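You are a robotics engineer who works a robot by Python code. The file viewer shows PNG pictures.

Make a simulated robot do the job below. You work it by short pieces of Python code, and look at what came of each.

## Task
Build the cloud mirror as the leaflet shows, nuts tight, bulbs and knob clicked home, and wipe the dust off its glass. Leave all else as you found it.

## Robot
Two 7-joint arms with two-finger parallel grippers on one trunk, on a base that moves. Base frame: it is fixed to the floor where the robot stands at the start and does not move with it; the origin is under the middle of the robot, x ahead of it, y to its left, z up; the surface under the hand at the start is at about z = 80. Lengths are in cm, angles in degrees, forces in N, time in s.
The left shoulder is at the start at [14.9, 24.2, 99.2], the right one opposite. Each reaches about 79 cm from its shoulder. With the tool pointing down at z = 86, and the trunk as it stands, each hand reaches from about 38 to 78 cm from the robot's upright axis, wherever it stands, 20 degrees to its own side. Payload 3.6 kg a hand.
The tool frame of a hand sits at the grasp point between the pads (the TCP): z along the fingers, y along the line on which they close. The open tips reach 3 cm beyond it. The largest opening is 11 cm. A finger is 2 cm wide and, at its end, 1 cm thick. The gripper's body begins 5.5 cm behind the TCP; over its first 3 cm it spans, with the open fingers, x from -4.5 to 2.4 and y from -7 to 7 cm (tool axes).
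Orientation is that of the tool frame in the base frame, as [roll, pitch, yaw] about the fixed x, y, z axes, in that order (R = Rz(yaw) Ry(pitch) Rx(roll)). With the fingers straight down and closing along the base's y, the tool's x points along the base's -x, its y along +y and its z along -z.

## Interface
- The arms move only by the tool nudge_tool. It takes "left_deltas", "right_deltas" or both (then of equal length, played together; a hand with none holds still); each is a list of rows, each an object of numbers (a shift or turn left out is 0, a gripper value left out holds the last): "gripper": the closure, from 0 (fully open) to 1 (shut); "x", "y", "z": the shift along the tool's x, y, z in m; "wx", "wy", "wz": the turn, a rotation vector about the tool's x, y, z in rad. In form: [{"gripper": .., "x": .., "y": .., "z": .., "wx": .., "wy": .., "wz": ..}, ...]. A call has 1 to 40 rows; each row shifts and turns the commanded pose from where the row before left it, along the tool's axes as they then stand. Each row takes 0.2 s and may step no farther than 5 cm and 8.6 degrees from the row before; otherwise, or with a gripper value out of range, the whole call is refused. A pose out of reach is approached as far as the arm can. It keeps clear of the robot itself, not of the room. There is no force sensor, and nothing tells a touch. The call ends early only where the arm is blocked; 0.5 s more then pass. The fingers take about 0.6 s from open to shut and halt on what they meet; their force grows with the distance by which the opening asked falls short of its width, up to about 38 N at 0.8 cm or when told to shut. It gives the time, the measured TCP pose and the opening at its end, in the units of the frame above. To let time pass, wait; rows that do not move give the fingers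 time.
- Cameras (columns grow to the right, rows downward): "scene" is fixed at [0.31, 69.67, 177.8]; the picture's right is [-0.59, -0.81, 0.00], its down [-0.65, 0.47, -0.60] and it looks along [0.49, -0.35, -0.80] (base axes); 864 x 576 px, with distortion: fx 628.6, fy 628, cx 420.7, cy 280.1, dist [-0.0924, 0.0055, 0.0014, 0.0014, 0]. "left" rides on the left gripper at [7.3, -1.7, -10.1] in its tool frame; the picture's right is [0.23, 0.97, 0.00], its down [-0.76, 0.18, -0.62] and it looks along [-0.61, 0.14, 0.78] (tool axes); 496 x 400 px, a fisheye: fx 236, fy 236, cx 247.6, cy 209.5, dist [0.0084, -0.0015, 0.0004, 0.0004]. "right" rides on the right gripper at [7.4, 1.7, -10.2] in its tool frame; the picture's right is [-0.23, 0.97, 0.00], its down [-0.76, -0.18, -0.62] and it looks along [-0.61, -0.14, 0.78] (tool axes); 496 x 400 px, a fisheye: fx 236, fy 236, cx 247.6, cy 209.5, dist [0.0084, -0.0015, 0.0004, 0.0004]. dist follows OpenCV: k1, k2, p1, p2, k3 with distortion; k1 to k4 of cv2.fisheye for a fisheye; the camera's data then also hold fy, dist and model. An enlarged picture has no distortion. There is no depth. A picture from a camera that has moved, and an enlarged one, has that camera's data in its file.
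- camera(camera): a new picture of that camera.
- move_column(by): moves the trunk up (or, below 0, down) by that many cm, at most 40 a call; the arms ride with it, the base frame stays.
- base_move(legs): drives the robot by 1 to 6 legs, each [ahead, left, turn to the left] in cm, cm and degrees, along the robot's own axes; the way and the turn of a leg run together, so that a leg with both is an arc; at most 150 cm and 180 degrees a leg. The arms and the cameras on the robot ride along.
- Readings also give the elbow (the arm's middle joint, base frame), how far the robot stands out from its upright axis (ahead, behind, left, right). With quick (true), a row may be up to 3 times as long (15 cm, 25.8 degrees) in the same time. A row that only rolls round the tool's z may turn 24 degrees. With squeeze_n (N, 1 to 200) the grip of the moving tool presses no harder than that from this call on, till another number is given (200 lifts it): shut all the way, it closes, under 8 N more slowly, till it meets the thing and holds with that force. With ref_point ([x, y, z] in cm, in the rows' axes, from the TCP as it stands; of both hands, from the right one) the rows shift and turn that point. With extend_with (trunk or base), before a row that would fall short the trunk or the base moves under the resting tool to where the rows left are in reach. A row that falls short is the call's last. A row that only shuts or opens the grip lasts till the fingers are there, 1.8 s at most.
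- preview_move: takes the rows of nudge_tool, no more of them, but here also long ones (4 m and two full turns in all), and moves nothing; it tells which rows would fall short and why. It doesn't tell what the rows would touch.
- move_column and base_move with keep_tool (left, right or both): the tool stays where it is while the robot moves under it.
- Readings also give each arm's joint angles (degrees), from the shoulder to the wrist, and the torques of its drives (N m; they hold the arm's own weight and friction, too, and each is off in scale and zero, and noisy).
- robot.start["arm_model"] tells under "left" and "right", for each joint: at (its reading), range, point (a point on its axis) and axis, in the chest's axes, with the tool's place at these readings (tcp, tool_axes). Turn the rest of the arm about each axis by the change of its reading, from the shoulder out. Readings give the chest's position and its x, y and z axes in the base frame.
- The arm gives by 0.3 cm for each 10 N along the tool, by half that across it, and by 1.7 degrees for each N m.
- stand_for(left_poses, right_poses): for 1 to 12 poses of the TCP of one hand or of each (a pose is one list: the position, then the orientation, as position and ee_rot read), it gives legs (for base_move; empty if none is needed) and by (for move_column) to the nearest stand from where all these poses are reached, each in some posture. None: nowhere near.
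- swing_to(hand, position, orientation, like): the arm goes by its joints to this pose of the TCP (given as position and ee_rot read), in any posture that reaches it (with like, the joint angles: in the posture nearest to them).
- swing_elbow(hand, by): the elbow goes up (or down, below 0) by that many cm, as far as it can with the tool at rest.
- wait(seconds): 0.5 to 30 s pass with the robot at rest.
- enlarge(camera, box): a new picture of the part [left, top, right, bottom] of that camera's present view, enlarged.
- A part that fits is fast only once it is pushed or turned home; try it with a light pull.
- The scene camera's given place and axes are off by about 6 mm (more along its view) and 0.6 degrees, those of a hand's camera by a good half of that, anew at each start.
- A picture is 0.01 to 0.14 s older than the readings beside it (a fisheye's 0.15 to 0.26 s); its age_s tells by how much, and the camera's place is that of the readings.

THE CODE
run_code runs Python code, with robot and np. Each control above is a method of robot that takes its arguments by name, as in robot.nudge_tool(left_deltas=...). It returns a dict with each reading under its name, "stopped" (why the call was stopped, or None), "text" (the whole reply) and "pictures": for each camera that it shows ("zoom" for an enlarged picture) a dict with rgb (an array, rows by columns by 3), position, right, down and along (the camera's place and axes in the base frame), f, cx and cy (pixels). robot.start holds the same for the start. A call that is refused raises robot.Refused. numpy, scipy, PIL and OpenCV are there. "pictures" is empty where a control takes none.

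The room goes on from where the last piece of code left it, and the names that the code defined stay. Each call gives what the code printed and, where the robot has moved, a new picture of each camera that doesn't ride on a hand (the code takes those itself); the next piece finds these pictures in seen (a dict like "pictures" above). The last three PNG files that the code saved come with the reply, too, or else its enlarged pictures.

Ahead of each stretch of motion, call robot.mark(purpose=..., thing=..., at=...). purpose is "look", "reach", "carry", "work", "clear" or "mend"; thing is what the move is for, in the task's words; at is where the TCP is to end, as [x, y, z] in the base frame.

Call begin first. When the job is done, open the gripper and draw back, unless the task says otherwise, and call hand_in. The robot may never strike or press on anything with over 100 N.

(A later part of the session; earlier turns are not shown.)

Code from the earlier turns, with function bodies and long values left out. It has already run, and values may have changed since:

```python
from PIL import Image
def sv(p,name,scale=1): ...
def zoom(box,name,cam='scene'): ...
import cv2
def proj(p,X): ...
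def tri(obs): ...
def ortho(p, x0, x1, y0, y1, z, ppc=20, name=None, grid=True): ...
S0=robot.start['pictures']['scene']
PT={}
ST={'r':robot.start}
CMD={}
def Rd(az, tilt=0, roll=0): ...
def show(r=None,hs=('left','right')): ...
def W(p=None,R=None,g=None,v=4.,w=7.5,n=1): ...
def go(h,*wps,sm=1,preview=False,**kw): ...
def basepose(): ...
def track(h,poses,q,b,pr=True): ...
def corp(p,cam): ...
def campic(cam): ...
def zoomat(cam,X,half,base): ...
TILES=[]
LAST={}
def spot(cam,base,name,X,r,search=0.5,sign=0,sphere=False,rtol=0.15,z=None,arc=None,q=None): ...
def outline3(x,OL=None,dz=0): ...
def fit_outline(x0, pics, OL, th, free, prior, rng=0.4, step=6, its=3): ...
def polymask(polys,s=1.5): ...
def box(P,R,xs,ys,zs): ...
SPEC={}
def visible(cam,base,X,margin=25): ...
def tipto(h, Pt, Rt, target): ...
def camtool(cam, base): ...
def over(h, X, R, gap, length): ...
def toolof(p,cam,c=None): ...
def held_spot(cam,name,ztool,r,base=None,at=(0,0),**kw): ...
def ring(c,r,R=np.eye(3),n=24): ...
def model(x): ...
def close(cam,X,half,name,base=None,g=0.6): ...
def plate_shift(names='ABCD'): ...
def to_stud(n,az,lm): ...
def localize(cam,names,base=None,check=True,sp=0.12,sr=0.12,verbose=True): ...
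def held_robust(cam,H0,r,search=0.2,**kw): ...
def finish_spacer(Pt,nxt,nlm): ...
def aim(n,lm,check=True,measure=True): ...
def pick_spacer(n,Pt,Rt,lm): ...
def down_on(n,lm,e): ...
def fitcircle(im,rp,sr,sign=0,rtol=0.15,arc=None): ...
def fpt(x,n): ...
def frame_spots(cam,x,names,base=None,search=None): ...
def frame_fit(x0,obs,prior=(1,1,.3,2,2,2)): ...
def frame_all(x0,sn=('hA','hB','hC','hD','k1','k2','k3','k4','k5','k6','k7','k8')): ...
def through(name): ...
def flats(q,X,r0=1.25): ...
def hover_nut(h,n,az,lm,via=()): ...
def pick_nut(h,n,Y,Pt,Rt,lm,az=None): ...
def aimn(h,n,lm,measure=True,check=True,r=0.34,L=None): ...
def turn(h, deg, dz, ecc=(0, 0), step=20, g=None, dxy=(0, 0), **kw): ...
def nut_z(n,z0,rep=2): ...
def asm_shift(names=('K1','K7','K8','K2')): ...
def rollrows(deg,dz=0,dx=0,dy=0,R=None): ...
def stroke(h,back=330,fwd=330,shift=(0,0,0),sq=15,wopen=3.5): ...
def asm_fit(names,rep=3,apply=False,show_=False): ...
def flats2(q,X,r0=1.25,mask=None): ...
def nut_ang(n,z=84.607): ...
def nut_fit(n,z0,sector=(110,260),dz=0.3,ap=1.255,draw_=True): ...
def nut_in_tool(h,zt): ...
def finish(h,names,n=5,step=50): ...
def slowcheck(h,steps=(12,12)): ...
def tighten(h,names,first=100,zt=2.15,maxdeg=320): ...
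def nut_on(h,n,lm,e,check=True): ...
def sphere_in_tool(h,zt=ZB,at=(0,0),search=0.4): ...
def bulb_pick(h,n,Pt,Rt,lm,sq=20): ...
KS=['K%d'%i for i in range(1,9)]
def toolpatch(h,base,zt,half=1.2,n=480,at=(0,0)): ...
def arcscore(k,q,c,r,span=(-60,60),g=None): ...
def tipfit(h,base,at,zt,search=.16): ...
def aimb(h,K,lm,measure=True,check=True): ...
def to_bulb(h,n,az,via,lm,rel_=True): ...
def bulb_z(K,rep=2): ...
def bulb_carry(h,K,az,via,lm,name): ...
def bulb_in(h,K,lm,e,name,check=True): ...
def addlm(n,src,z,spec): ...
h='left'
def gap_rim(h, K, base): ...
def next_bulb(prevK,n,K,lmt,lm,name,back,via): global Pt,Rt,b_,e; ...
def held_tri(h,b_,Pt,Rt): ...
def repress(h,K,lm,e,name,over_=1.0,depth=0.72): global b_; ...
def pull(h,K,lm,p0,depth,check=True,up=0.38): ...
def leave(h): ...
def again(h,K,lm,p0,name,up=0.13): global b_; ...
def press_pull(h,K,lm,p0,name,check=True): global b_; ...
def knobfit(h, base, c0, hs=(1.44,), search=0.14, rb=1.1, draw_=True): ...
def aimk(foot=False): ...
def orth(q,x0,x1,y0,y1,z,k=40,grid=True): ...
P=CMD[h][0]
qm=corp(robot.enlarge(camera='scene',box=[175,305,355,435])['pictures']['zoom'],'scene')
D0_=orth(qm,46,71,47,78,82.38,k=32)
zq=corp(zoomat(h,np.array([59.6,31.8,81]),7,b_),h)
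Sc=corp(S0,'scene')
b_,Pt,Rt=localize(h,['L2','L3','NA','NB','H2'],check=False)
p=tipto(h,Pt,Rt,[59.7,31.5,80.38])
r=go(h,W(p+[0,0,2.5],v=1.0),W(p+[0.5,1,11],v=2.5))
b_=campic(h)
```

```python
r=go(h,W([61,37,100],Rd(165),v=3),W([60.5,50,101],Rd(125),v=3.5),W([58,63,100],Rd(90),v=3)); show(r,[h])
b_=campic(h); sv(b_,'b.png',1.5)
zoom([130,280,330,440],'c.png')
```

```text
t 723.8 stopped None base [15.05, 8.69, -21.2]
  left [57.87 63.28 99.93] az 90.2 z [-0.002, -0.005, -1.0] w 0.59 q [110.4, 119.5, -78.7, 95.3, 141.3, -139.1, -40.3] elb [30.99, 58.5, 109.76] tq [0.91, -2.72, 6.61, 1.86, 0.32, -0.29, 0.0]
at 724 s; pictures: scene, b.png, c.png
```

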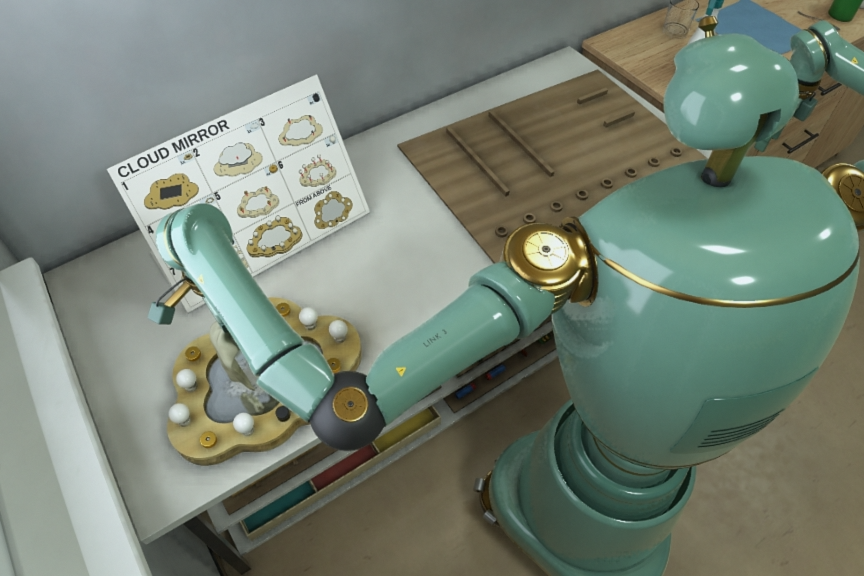

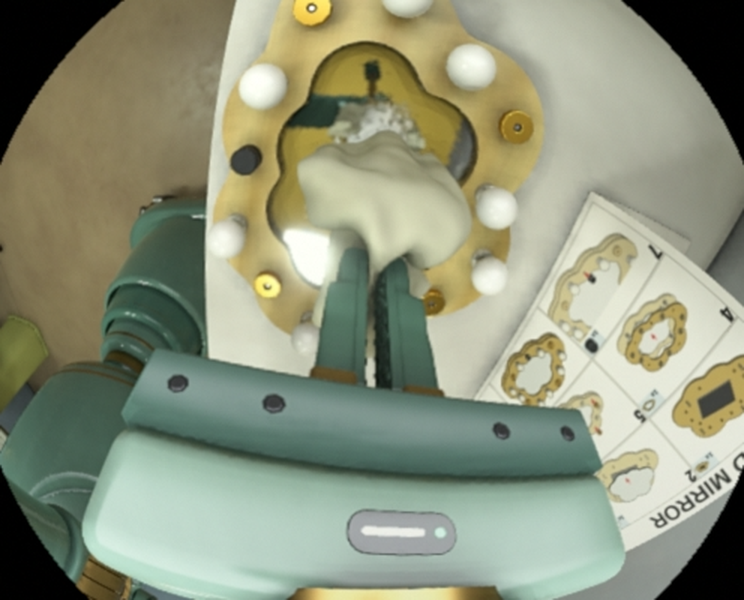

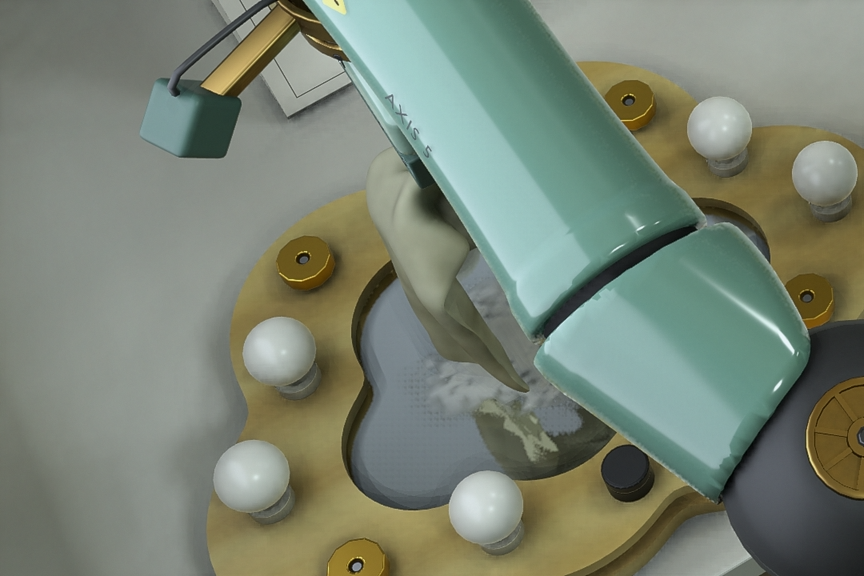

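```python
robot.mark(purpose='work',thing='cloth, wipe the glass',at=[58.2,62.6,86.3])
r=go(h,W([58.3,62.8,94],v=1.6),W([58.2,62.6,87.6],v=1.2)); show(r,[h])
TILES.clear(); b_,Pt,Rt=localize(h,['L6','L7','L8','ND','NC','L5']); LAST.clear(); TILES.clear(); sv(b_,'b.png',1.7)
zoom([160,290,360,450],'c.png')
```

```text
t 726.9 stopped None base [15.05, 8.7, -21.2]
  left [58.19 62.77 87.52] az 90.2 z [-0.002, -0.005, -1.0] w 0.59 q [126.7, 124.2, -105.5, 97.4, 117.9, -118.6, -54.1] elb [29.77, 57.5, 104.2] tq [1.23, -6.75, 6.57, 2.86, 0.3, -0.33, -0.07]
left true TCP [58.3  62.79 87.58] reading-true [-0.11 -0.02 -0.06] cmd-true [-0.1  -0.19  0.02] z [0.001, -0.007, -1.0] {'L6': 0.0, 'L8': 0.01, 'NC': 0.01, 'L5': 0.0}
at 727 s; pictures: scene, b.png, c.png
```

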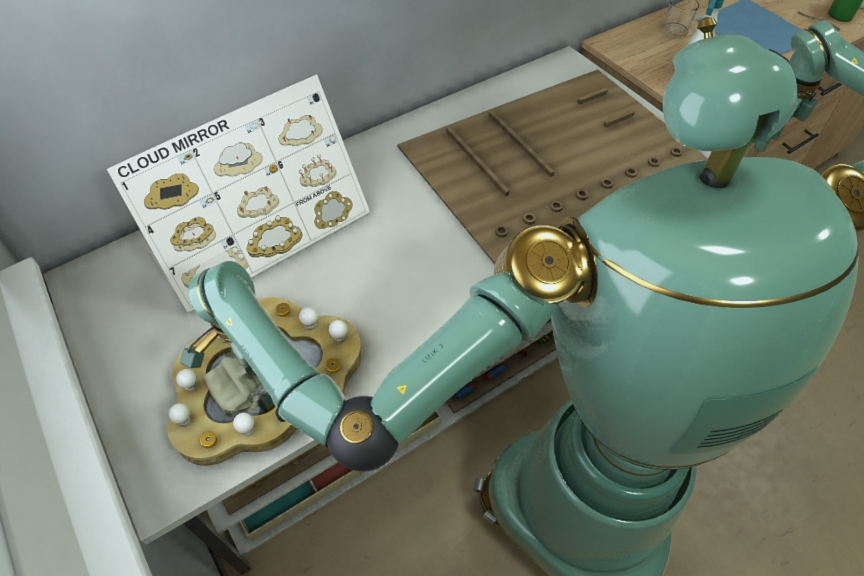

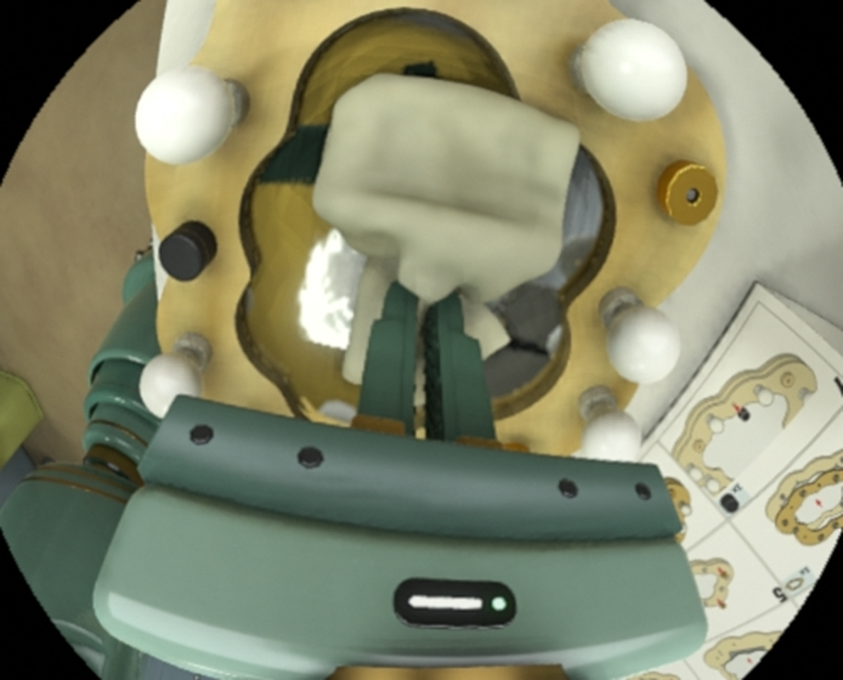

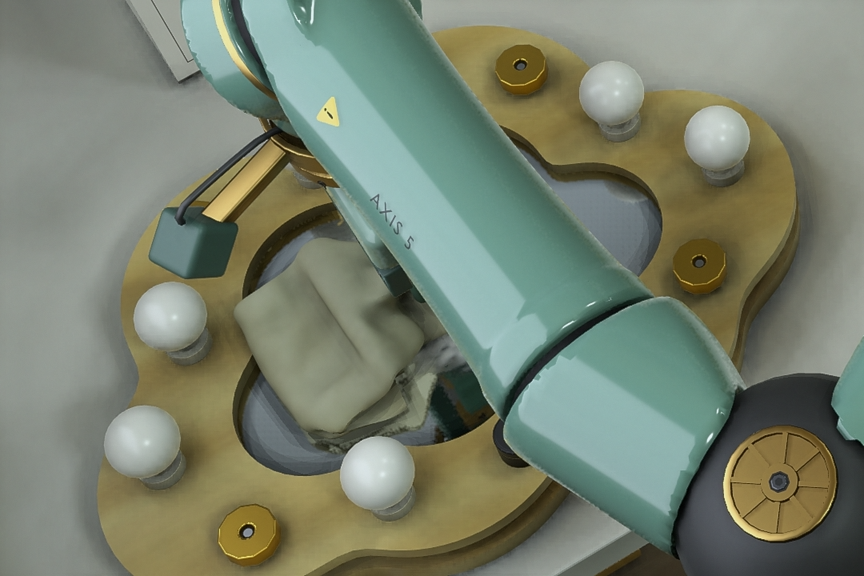

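```python
def lower(z):
    r=go(h,W(np.r_[CMD[h][0][:2],z],v=0.4),W(n=1)); b_,Pt,Rt=localize(h,['L6','L8','NC','L5'],verbose=False,check=False); LAST.clear(); TILES.clear()
    print('cmd %.2f true %.2f tips over glass %.2f'%(z,Pt[2],Pt[2]-3-82.38),r[h+'_joint torques'],r[h+'_grip_width']); return b_,Pt[2]-z
for z in (86.3,85.85,85.5,85.25):
    b_,d=lower(z)
    if d>0.2: break
sv(b_,'b.png',1.7)
```

```text
cmd 86.30 true 86.22 tips over glass 0.84 [1.19, -7.75, 5.89, 2.36, 0.33, -0.3, -0.04] 0.59
cmd 85.85 true 86.00 tips over glass 0.62 [0.26, -6.94, 3.88, 2.56, 0.51, -0.14, -0.07] 0.59
cmd 85.50 true 85.97 tips over glass 0.59 [-0.56, -5.78, 1.96, 1.95, 0.6, -0.13, -0.07] 0.59
at 731 s; pictures: scene, b.png
```

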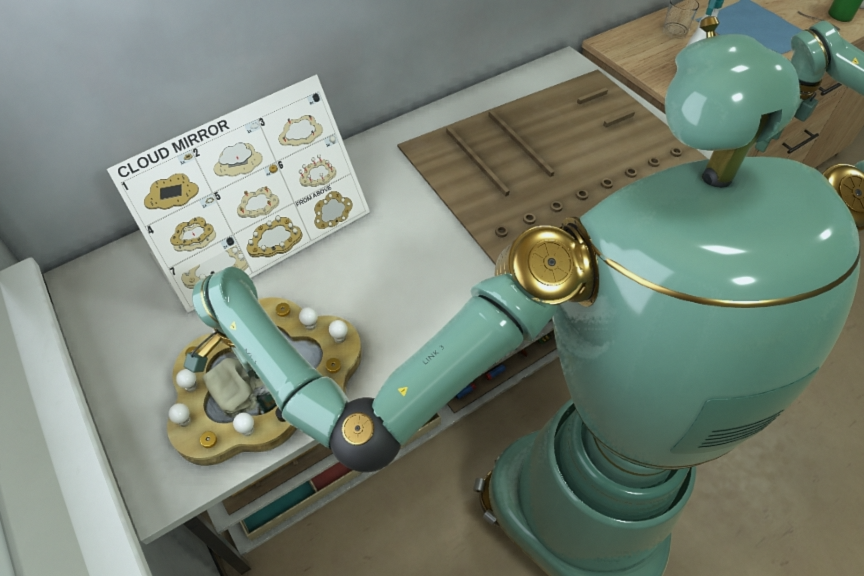

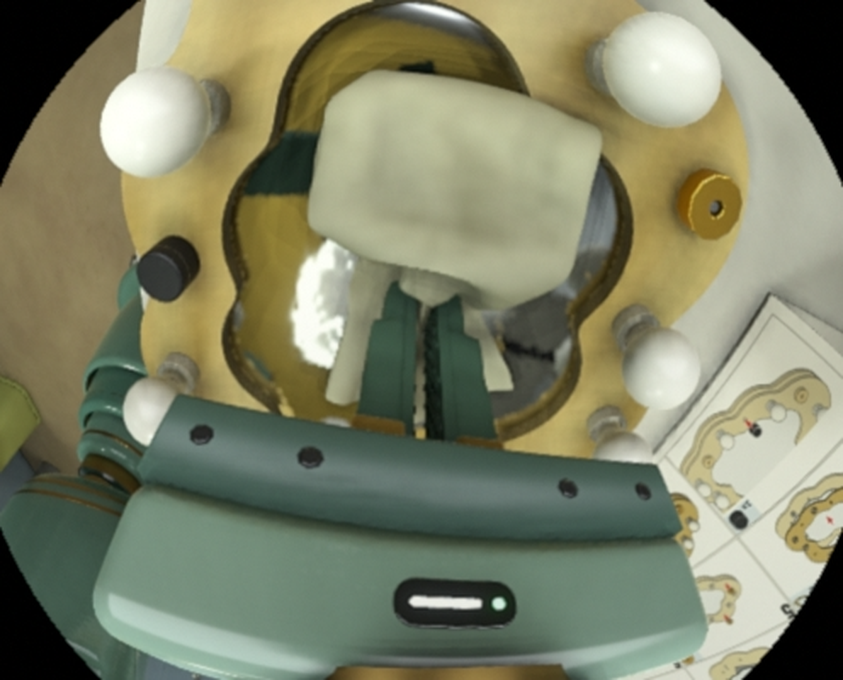

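```python
ZW=85.78
r=go(h,W([58.2,62.4,ZW],v=0.4),W([58.2,57.3,ZW],v=1.0)); show(r,[h])
s=asm_fit(['NA','ND','NC','L1','L7','L2'],apply=True,rep=1); TILES.clear()
b_=campic(h); sv(b_,'b.png',1.7)
def dust(name='a.png'):
    qm=corp(robot.enlarge(camera='scene',box=[175,305,355,435])['pictures']['zoom'],'scene'); im=orth(qm,46,71,47,78,82.38,k=32); Image.fromarray(im).save(name); return im
dust();
```

```text
t 733.1 stopped None base [15.05, 8.7, -21.2]
  left [58.27 57.37 86.05] az 90.1 z [0.002, 0.0, -1.0] w 0.59 q [126.6, 125.0, -110.6, 107.6, 114.9, -114.5, -46.1] elb [29.42, 57.6, 104.05] tq [-0.19, -5.97, 3.03, 2.39, 0.88, -0.07, -0.06]
mirror dx,dy,deg [-0.23  0.14 -1.73] {'NA': [-0.01, -0.0], 'ND': [-0.01, -0.02], 'NC': [0.01, 0.01], 'L1': [0.32, -0.3], 'L7': [0.01, 0.01], 'L2': [-0.0, 0.0]}
at 733 s; pictures: scene, b.png, a.png
```

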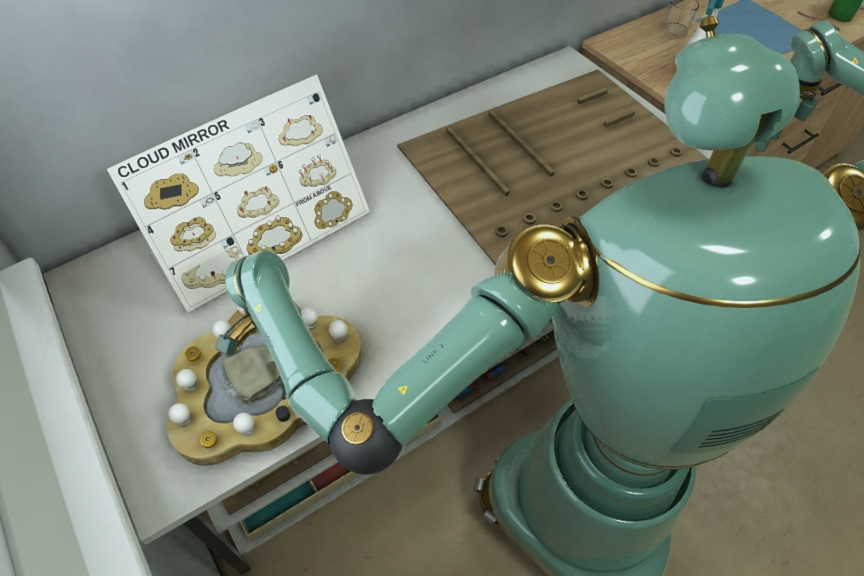

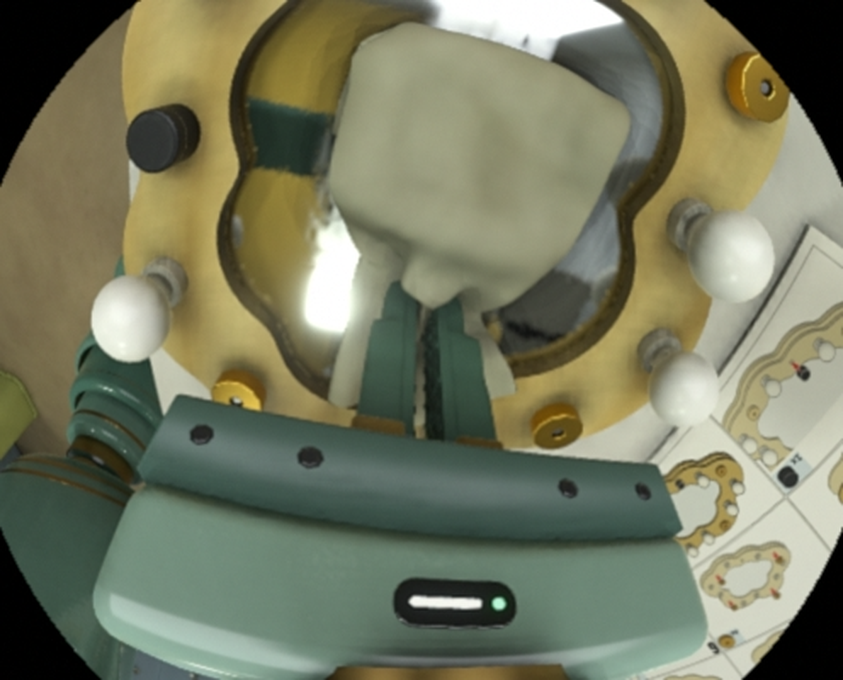

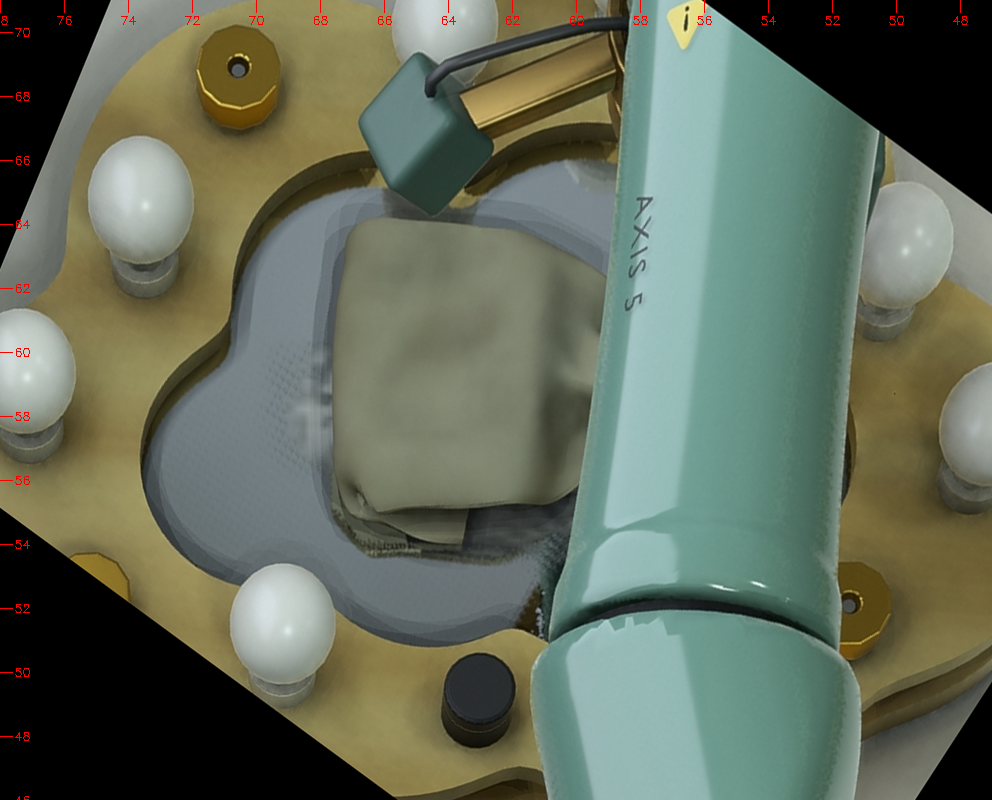

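```python
ZW=85.82
pts=[(54.3,58.0),(54.3,59.0),(61.8,59.0),(61.8,60.6),(54.2,60.6),(54.2,62.2),(61.9,62.2),(61.9,63.8),(54.3,63.8)]
r=go(h,*[W([x,y,ZW],v=1.7) for x,y in pts]); show(r,[h])
s=asm_fit(['NA','ND','NC','L7','L2','L3'],apply=True,rep=1); TILES.clear()
b_=campic(h); sv(b_,'b.png',1.7); dust();
```

```text
t 739.3 stopped None base [15.05, 8.69, -21.2]
  left [54.38 63.78 85.99] az 90.1 z [0.003, -0.002, -1.0] w 0.58 q [128.6, 131.3, -106.2, 99.8, 114.5, -118.9, -58.4] elb [26.37, 56.63, 102.35] tq [-1.49, -4.79, 3.44, 2.1, 0.3, -0.51, 0.0]
mirror dx,dy,deg [-0.23  0.14 -1.74] {'NA': [-0.01, -0.0], 'ND': [-0.01, -0.02], 'NC': [0.01, 0.01], 'L7': [0.01, 0.01], 'L2': [0.0, 0.0], 'L3': [-0.0, 0.0]}
at 739 s; pictures: scene, b.png, a.png
```

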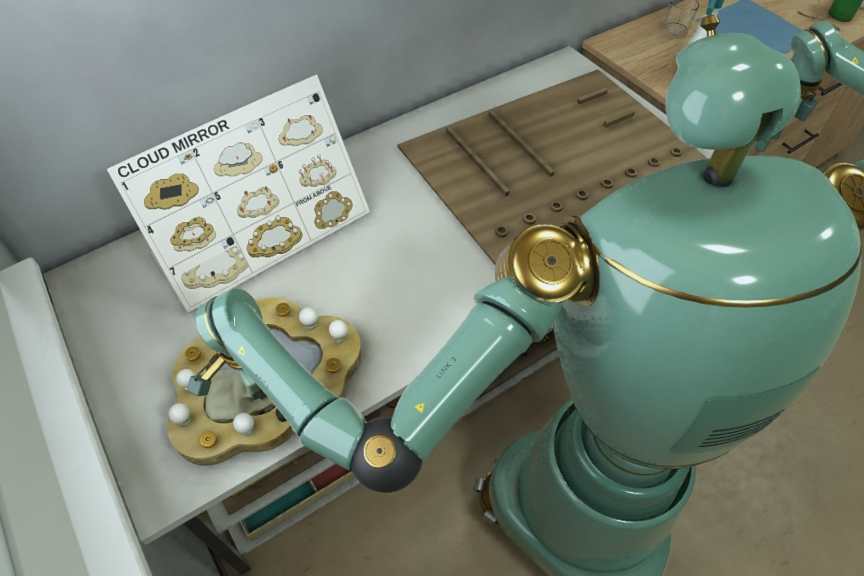

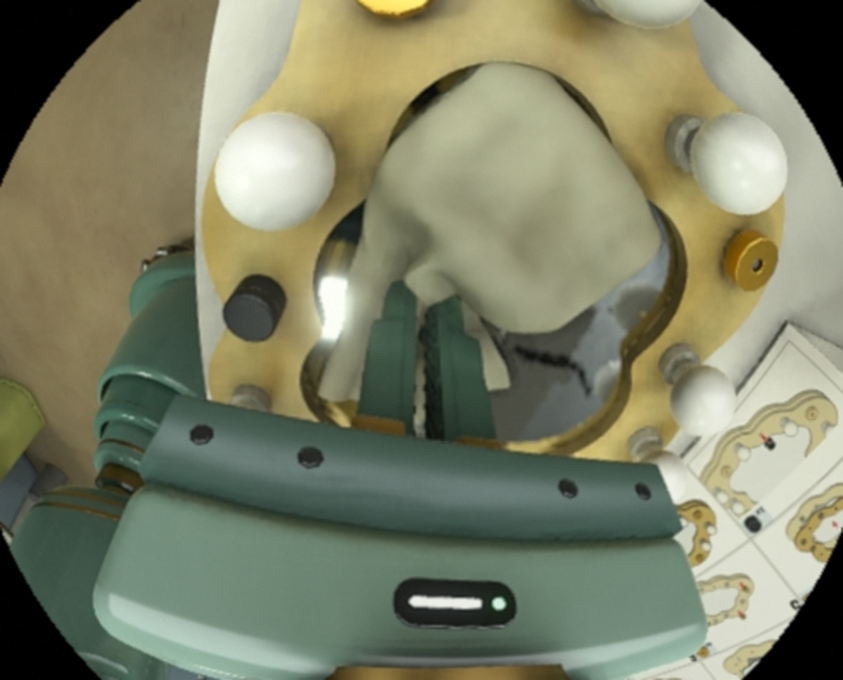

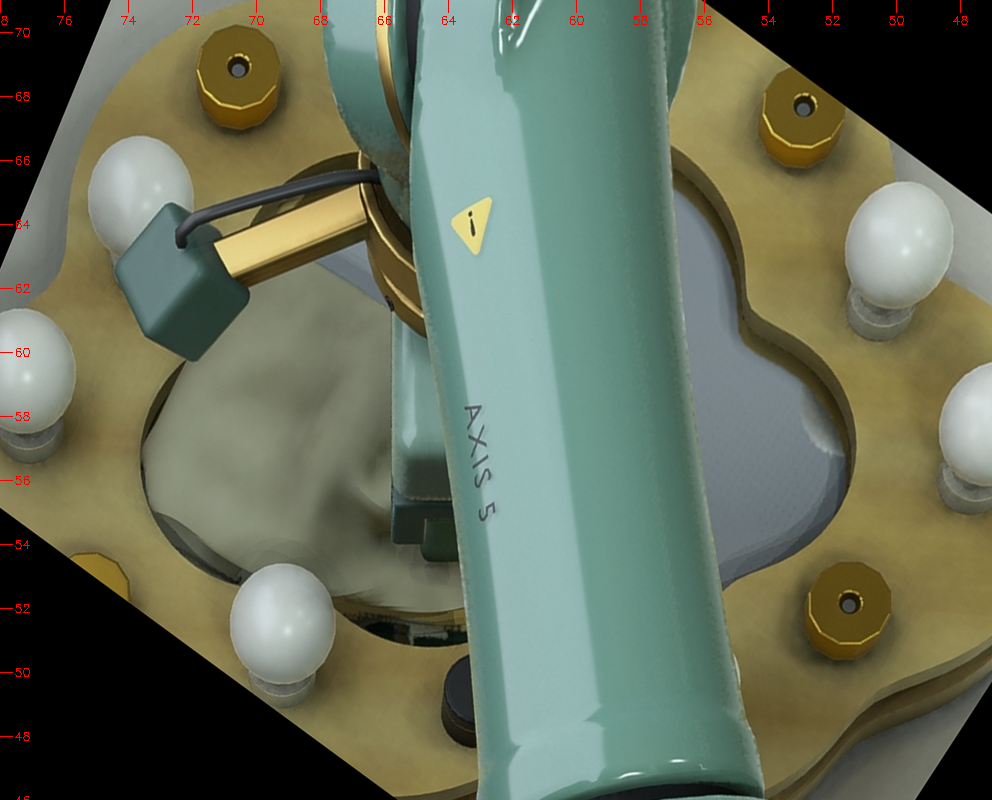

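```python
pts=[(54.6,65.3),(61.6,65.3),(60.6,66.8),(55.8,66.8),(56.3,68.2),(59.6,68.2)]
r=go(h,*[W([x,y,ZW],v=1.6) for x,y in pts]); show(r,[h])
s=asm_fit(['NA','ND','NC','L7','L2','L3'],apply=True,rep=1); TILES.clear()
b_=campic(h); sv(b_,'b.png',1.7); dust();
```

```text
t 742.9 stopped None base [15.05, 8.69, -21.2]
  left [59.51 68.24 86.03] az 90.1 z [-0.003, -0.005, -1.0] w 0.58 q [135.2, 120.1, -110.9, 80.4, 112.7, -117.3, -66.8] elb [32.92, 57.46, 103.5] tq [1.62, -8.64, 3.78, 1.96, 0.3, 0.18, -0.14]
mirror dx,dy,deg [-0.23  0.13 -1.75] {'NA': [-0.01, -0.0], 'ND': [-0.01, -0.02], 'NC': [0.02, 0.3], 'L7': [0.0, 0.01], 'L2': [0.0, 0.0], 'L3': [-0.0, 0.0]}
at 743 s; pictures: scene, b.png, a.png
```

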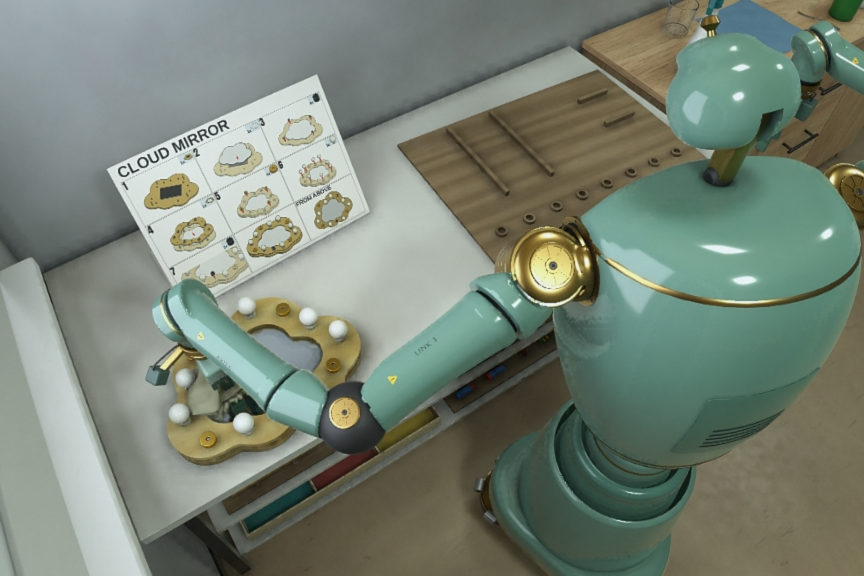

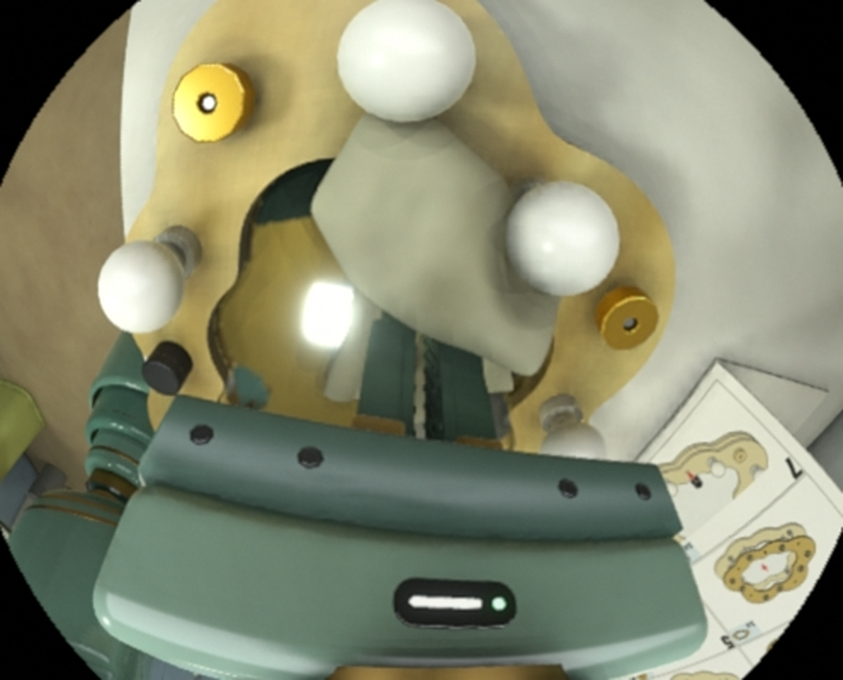

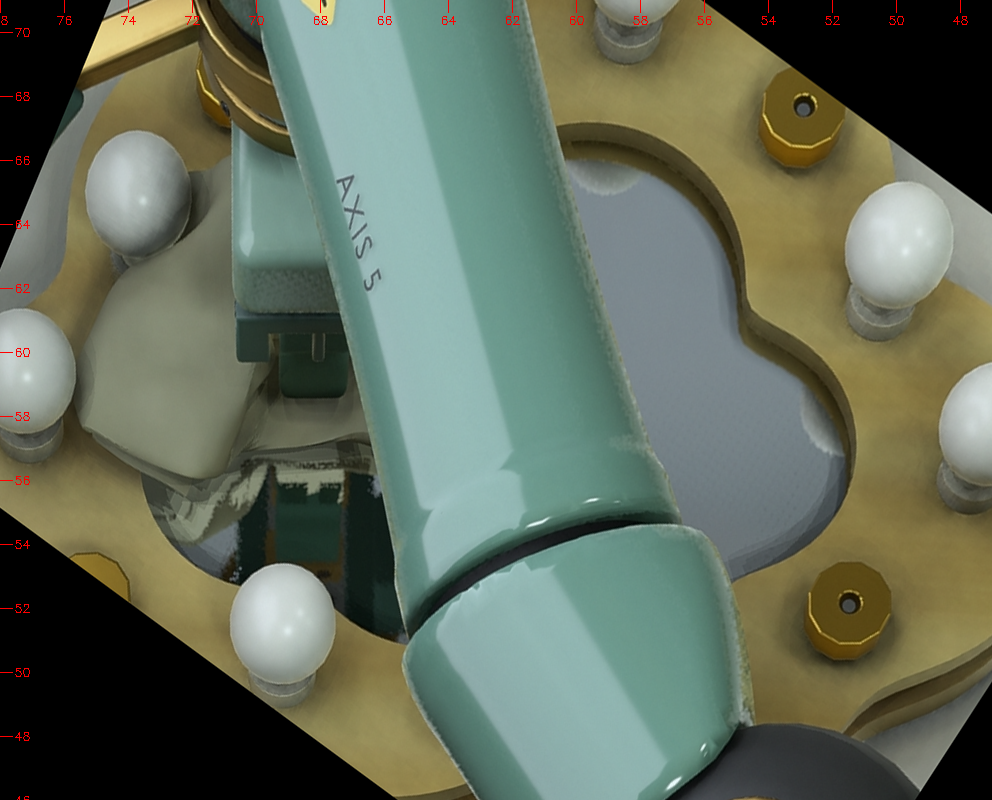

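```python
TILES.clear(); print('L6 under the cloth',spot('scene',S0,'x',PT['L6'],**SPEC['L6'])-PT['L6']); LAST.clear()
r=go(h,W([58.2,66,ZW],v=1.0),W([57.3,61,ZW],v=1.5),W([57.1,56.3,ZW],v=1.5)); show(r,[h])
s=asm_fit(['NA','ND','NC','L7','L2'],apply=True,rep=1)
print({k:bulb_z(k,2) for k in ('K6','K7','K8')}); print('L6',spot('scene',S0,'x',PT['L6'],**SPEC['L6'])-PT['L6']); LAST.clear(); TILES.clear()
b_=campic(h); sv(b_,'b.png',1.7); dust();
```

```text
L6 under the cloth [0.13 0.09 0.09]
t 745.8 stopped None base [15.05, 8.7, -21.2]
  left [57.15 56.54 85.95] az 90.1 z [0.003, 0.0, -1.0] w 0.58 q [125.9, 127.1, -109.9, 111.5, 115.1, -115.3, -44.1] elb [28.12, 57.46, 103.58] tq [0.26, -4.72, 2.63, 2.15, 0.91, -0.12, -0.07]
mirror dx,dy,deg [-0.23  0.13 -1.73] {'NA': [-0.01, -0.06], 'ND': [-0.01, -0.02], 'NC': [0.01, 0.01], 'L7': [0.01, 0.01], 'L2': [-0.0, 0.01]}
{'K6': [86.422, 0.015], 'K7': [86.268, 0.01], 'K8': [86.201, 0.002]}
L6 [0.08 0.02 0.05]
at 746 s; pictures: scene, b.png, a.png
```

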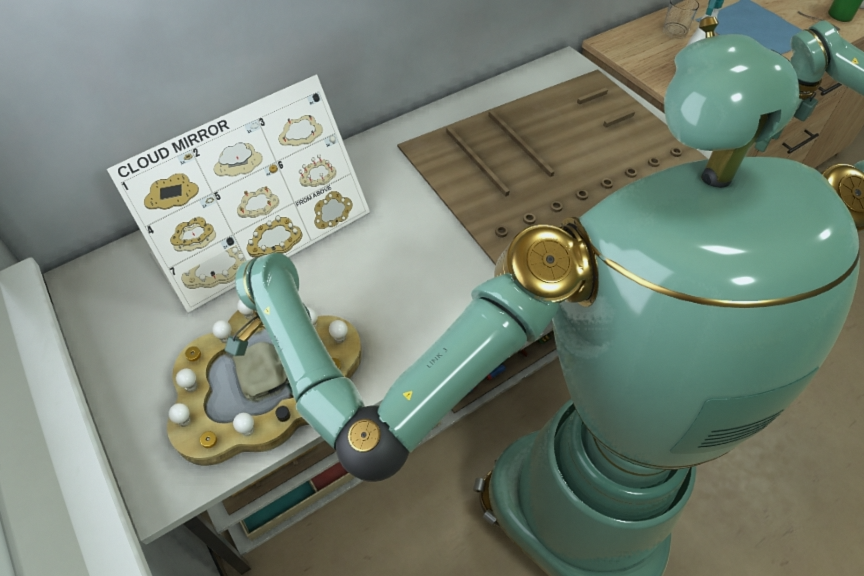

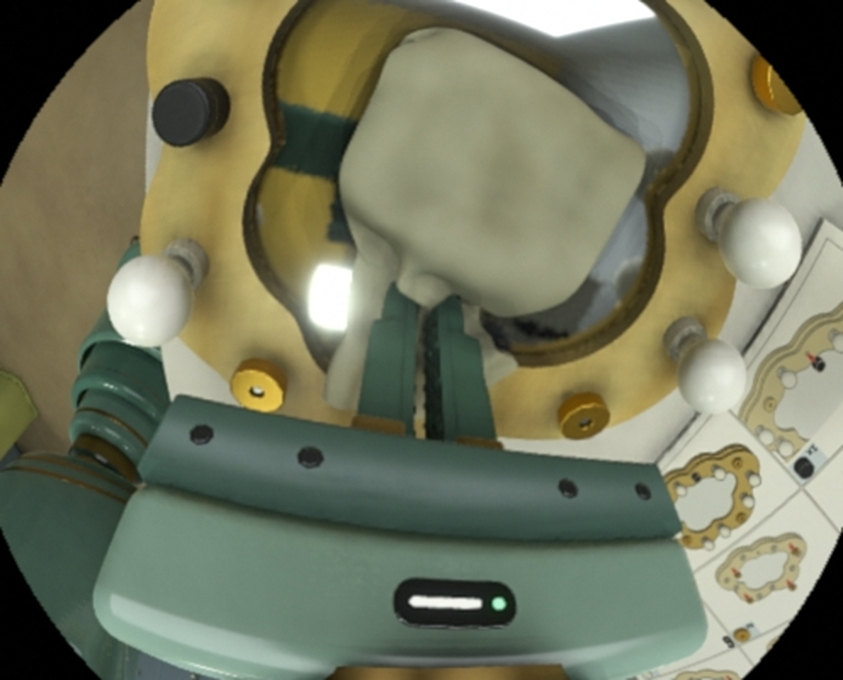

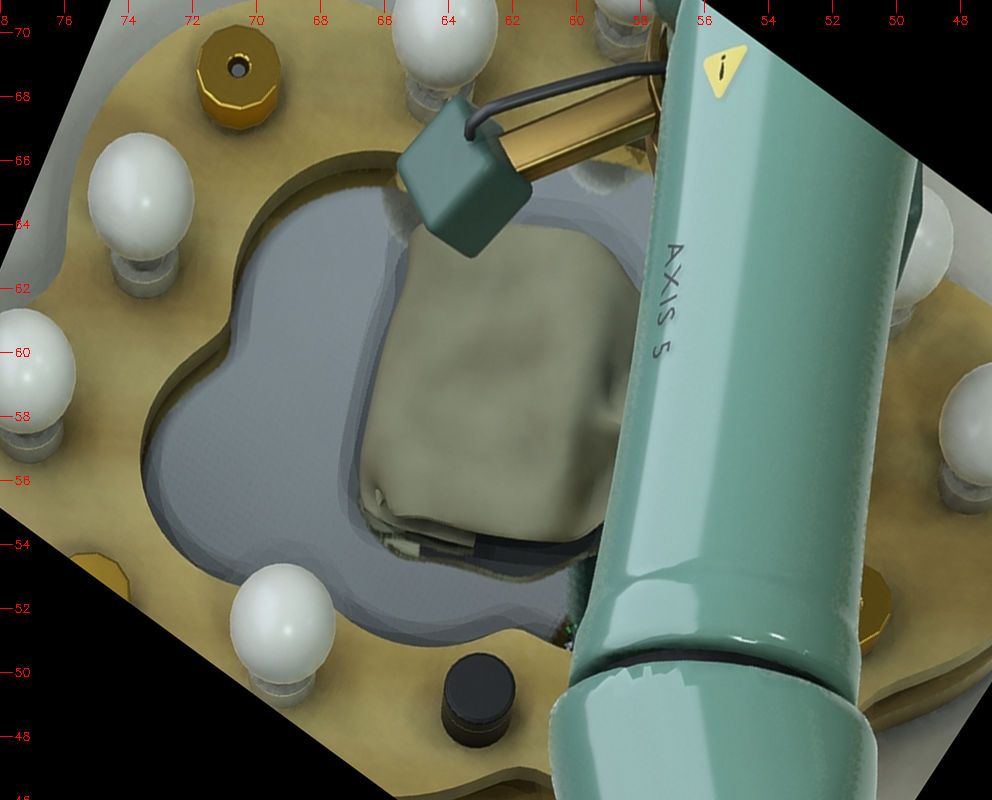

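```python
q=track(h,[([57.5,59,92],Rd(90)),([58,60,105],Rd(95)),([60,48,105.5],Rd(125)),([61,38,105],Rd(155)),([60,32,99],Rd(180))],np.array(ST['r']['left_joint angles']),basepose())
robot.mark(purpose='carry',thing='cloth, back to the table',at=[60,32,84.5])
r=go(h,W([57.3,57.5,88],v=1.2),W([57.8,60,97],v=2.5),W([58,60,105],Rd(95),v=2.5),W([60,48,105.5],Rd(125),v=3),W([61,38,105],Rd(155),v=3)); show(r,[h])
b_=campic(h); sv(b_,'b.png',1.7); dust();
TILES.clear(); s=asm_fit(['NA','ND','NC','L7','L1','L8'],apply=True,rep=1); print({k:bulb_z(k,2) for k in KS}); TILES.clear()
```

```text
left [57.5 59.  92. ] az90 err 0.00 [ 119.  124.  -96.  107.  126. -124.  -43.] elb [ 29.  58. 107.] j5 [ 38.  60. 108.]
left [ 58.  60. 105.] az95 err 0.00 [  91.  120.  -62.   99.  150. -136.  -31.] elb [ 30.  58. 115.] j5 [ 39.  61. 118.]
left [ 60.   48.  105.5] az125 err 0.00 [  72.  118.  -46.  115.  152. -121.   12.] elb [ 33.  58. 120.] j5 [ 42.  56. 122.]
left [ 61.  38. 105.] az155 err 0.00 [  45.  118.  -22.  124.  150. -106.   51.] elb [ 38.  55. 124.] j5 [ 46.  51. 125.]
left [60. 32. 99.] az180 err 0.00 [ 26. 116. -12. 134. 137. -89.  83.] elb [ 42.  54. 124.] j5 [ 50.  48. 123.]
t 750.6 stopped None base [15.05, 8.7, -21.2]
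  left [ 61.14  38.24 104.82] az 154.8 z [-0.001, -0.002, -1.0] w 0.57 q [50.5, 113.0, -24.7, 124.6, 150.5, -112.4, 55.7] elb [38.43, 56.35, 121.78] tq [5.67, 7.25, 5.34, -1.72, 0.41, -0.23, 0.11]
mirror dx,dy,deg [-0.23  0.14 -1.75] {'NA': [-0.01, -0.0], 'ND': [-0.0, -0.02], 'NC': [0.02, 0.01], 'L7': [0.01, 0.01], 'L1': [-0.0, 0.0], 'L8': [-0.02, -0.0]}
{'K1': [86.243, 0.002], 'K2': [85.822, 0.325], 'K3': [86.222, 0.385], 'K4': [86.22, 0.005], 'K5': [86.267, 0.007], 'K6': [86.427, 0.015], 'K7': [86.271, 0.006], 'K8': [86.206, 0.001]}
at 753 s; pictures: scene, b.png, a.png
```

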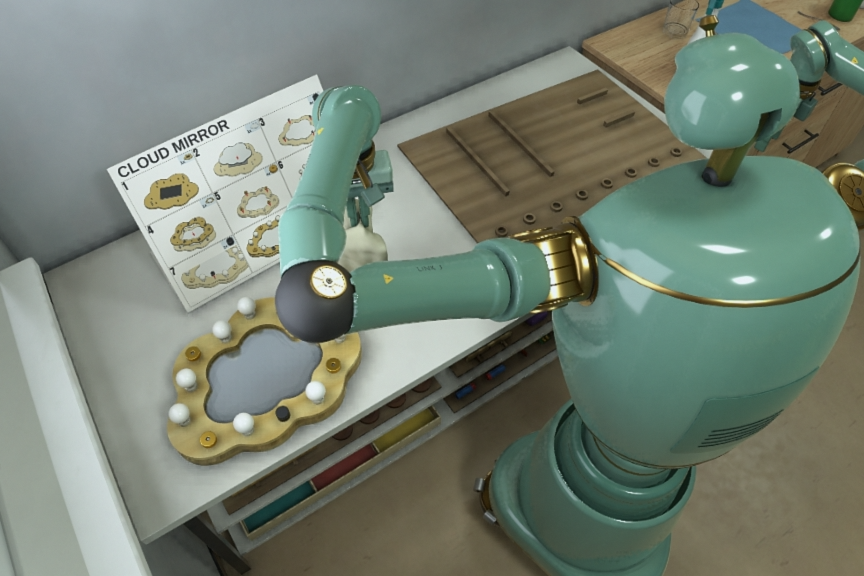

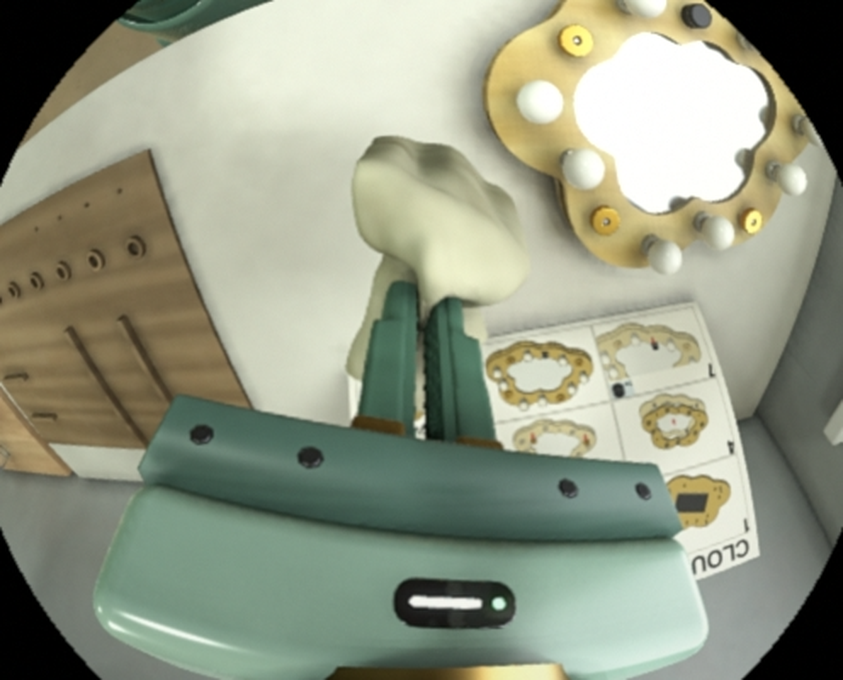

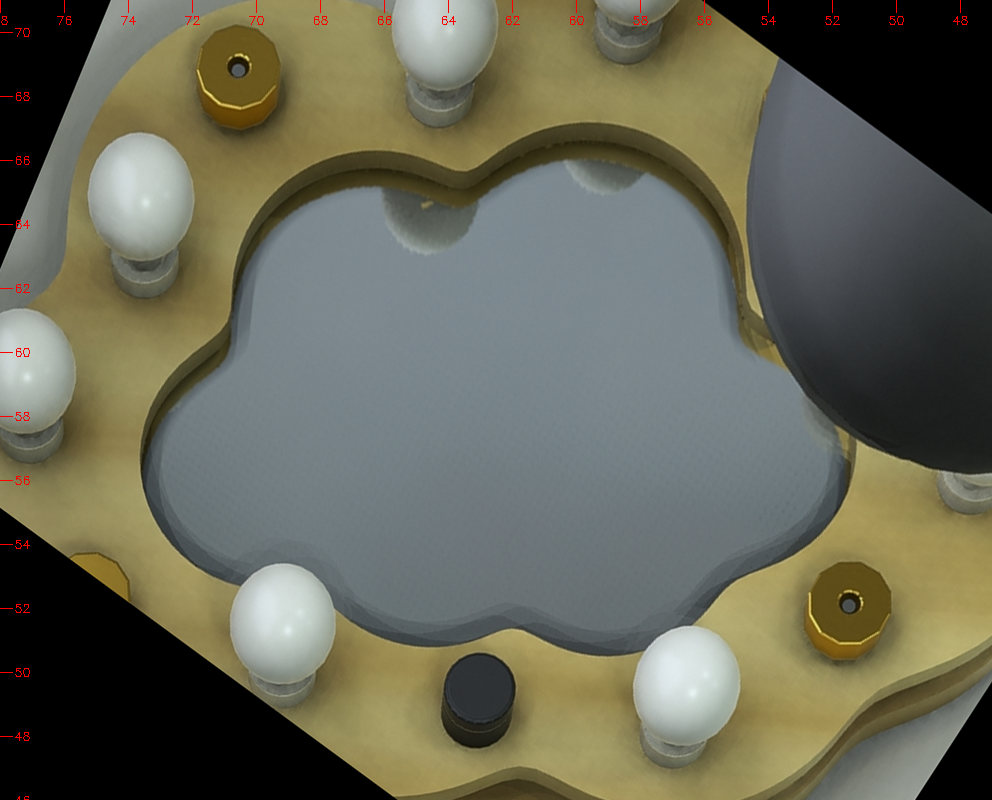

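```python
ims=[]
for i in range(4):
    qm=corp(robot.enlarge(camera='scene',box=[200,320,330,425])['pictures']['zoom'],'scene'); ims.append(orth(qm,50,67,50,75,82.38,k=40,grid=False).astype('f4'))
g=np.mean(ims,0).mean(2); m=np.median(g[200:500,250:750]); print(m, g[180:540,230:700].max(), D0_.mean(2)[380:420,420:480].mean())
Image.fromarray(np.clip((cv2.GaussianBlur(g,(0,0),1.5)-m)*8+128,0,255).astype('uint8')).save('a.png')
```

```text
129.58333 136.33333 179.66305555555556
at 753 s; pictures: a.png
```

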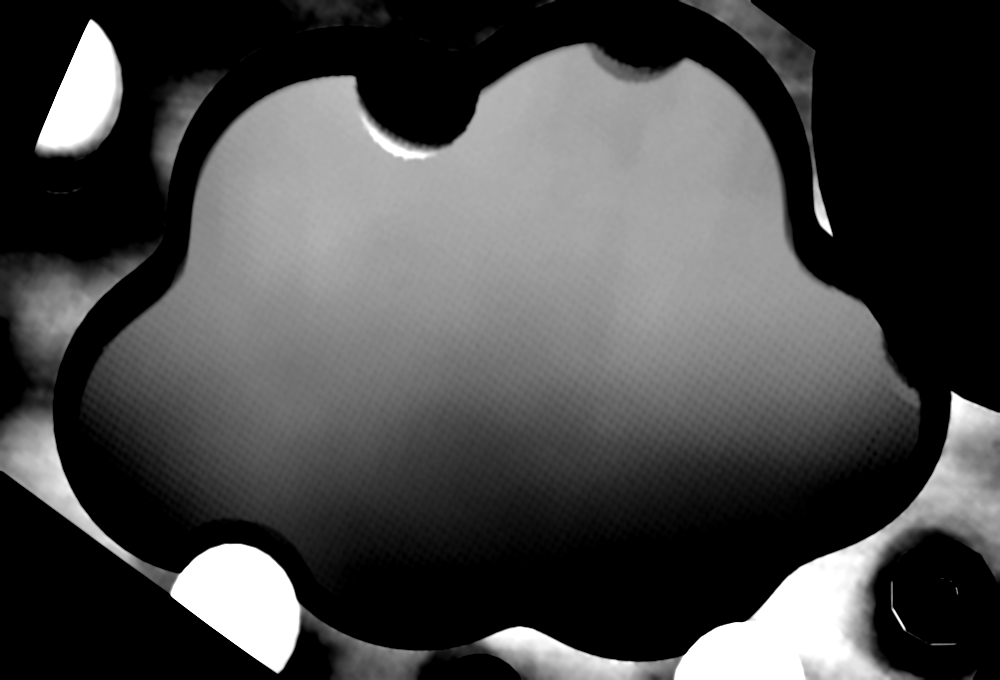

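```python
r=go(h,W([62,31.5,99],Rd(165),v=3),W([62.3,31,90],v=2.2),W([62.6,30.8,84.7],v=1.5),W(g=4.8,n=4)); show(r,[h])
robot.mark(purpose='clear',thing='cloth',at=[62.6,31,93])
r=go(h,W([62.6,30.8,87.5],v=1.2),W([63,33,94.5],Rd(160),v=3)); show(r,[h])
b_=campic(h); sv(b_,'b.png',1.5)
```

```text
t 756.5 stopped None base [15.05, 8.69, -21.2]
  left [62.73 30.98 84.53] az 165.0 z [-0.004, -0.001, -1.0] w 4.79 q [16.2, 81.9, -14.7, 129.0, 109.8, -104.7, 79.8] elb [46.51, 54.97, 106.05] tq [8.46, 9.0, 5.77, 2.16, 0.34, -0.38, 0.06]
t 758.5 stopped None base [15.05, 8.69, -21.2]
  left [62.91 33.11 94.5 ] az 159.9 z [0.003, 0.003, -1.0] w 4.79 q [25.5, 102.8, -15.0, 129.3, 127.8, -96.8, 66.0] elb [44.87, 55.38, 117.66] tq [7.17, 8.73, 5.58, -0.25, 0.4, -0.32, -0.01]
at 759 s; pictures: scene, b.png
```

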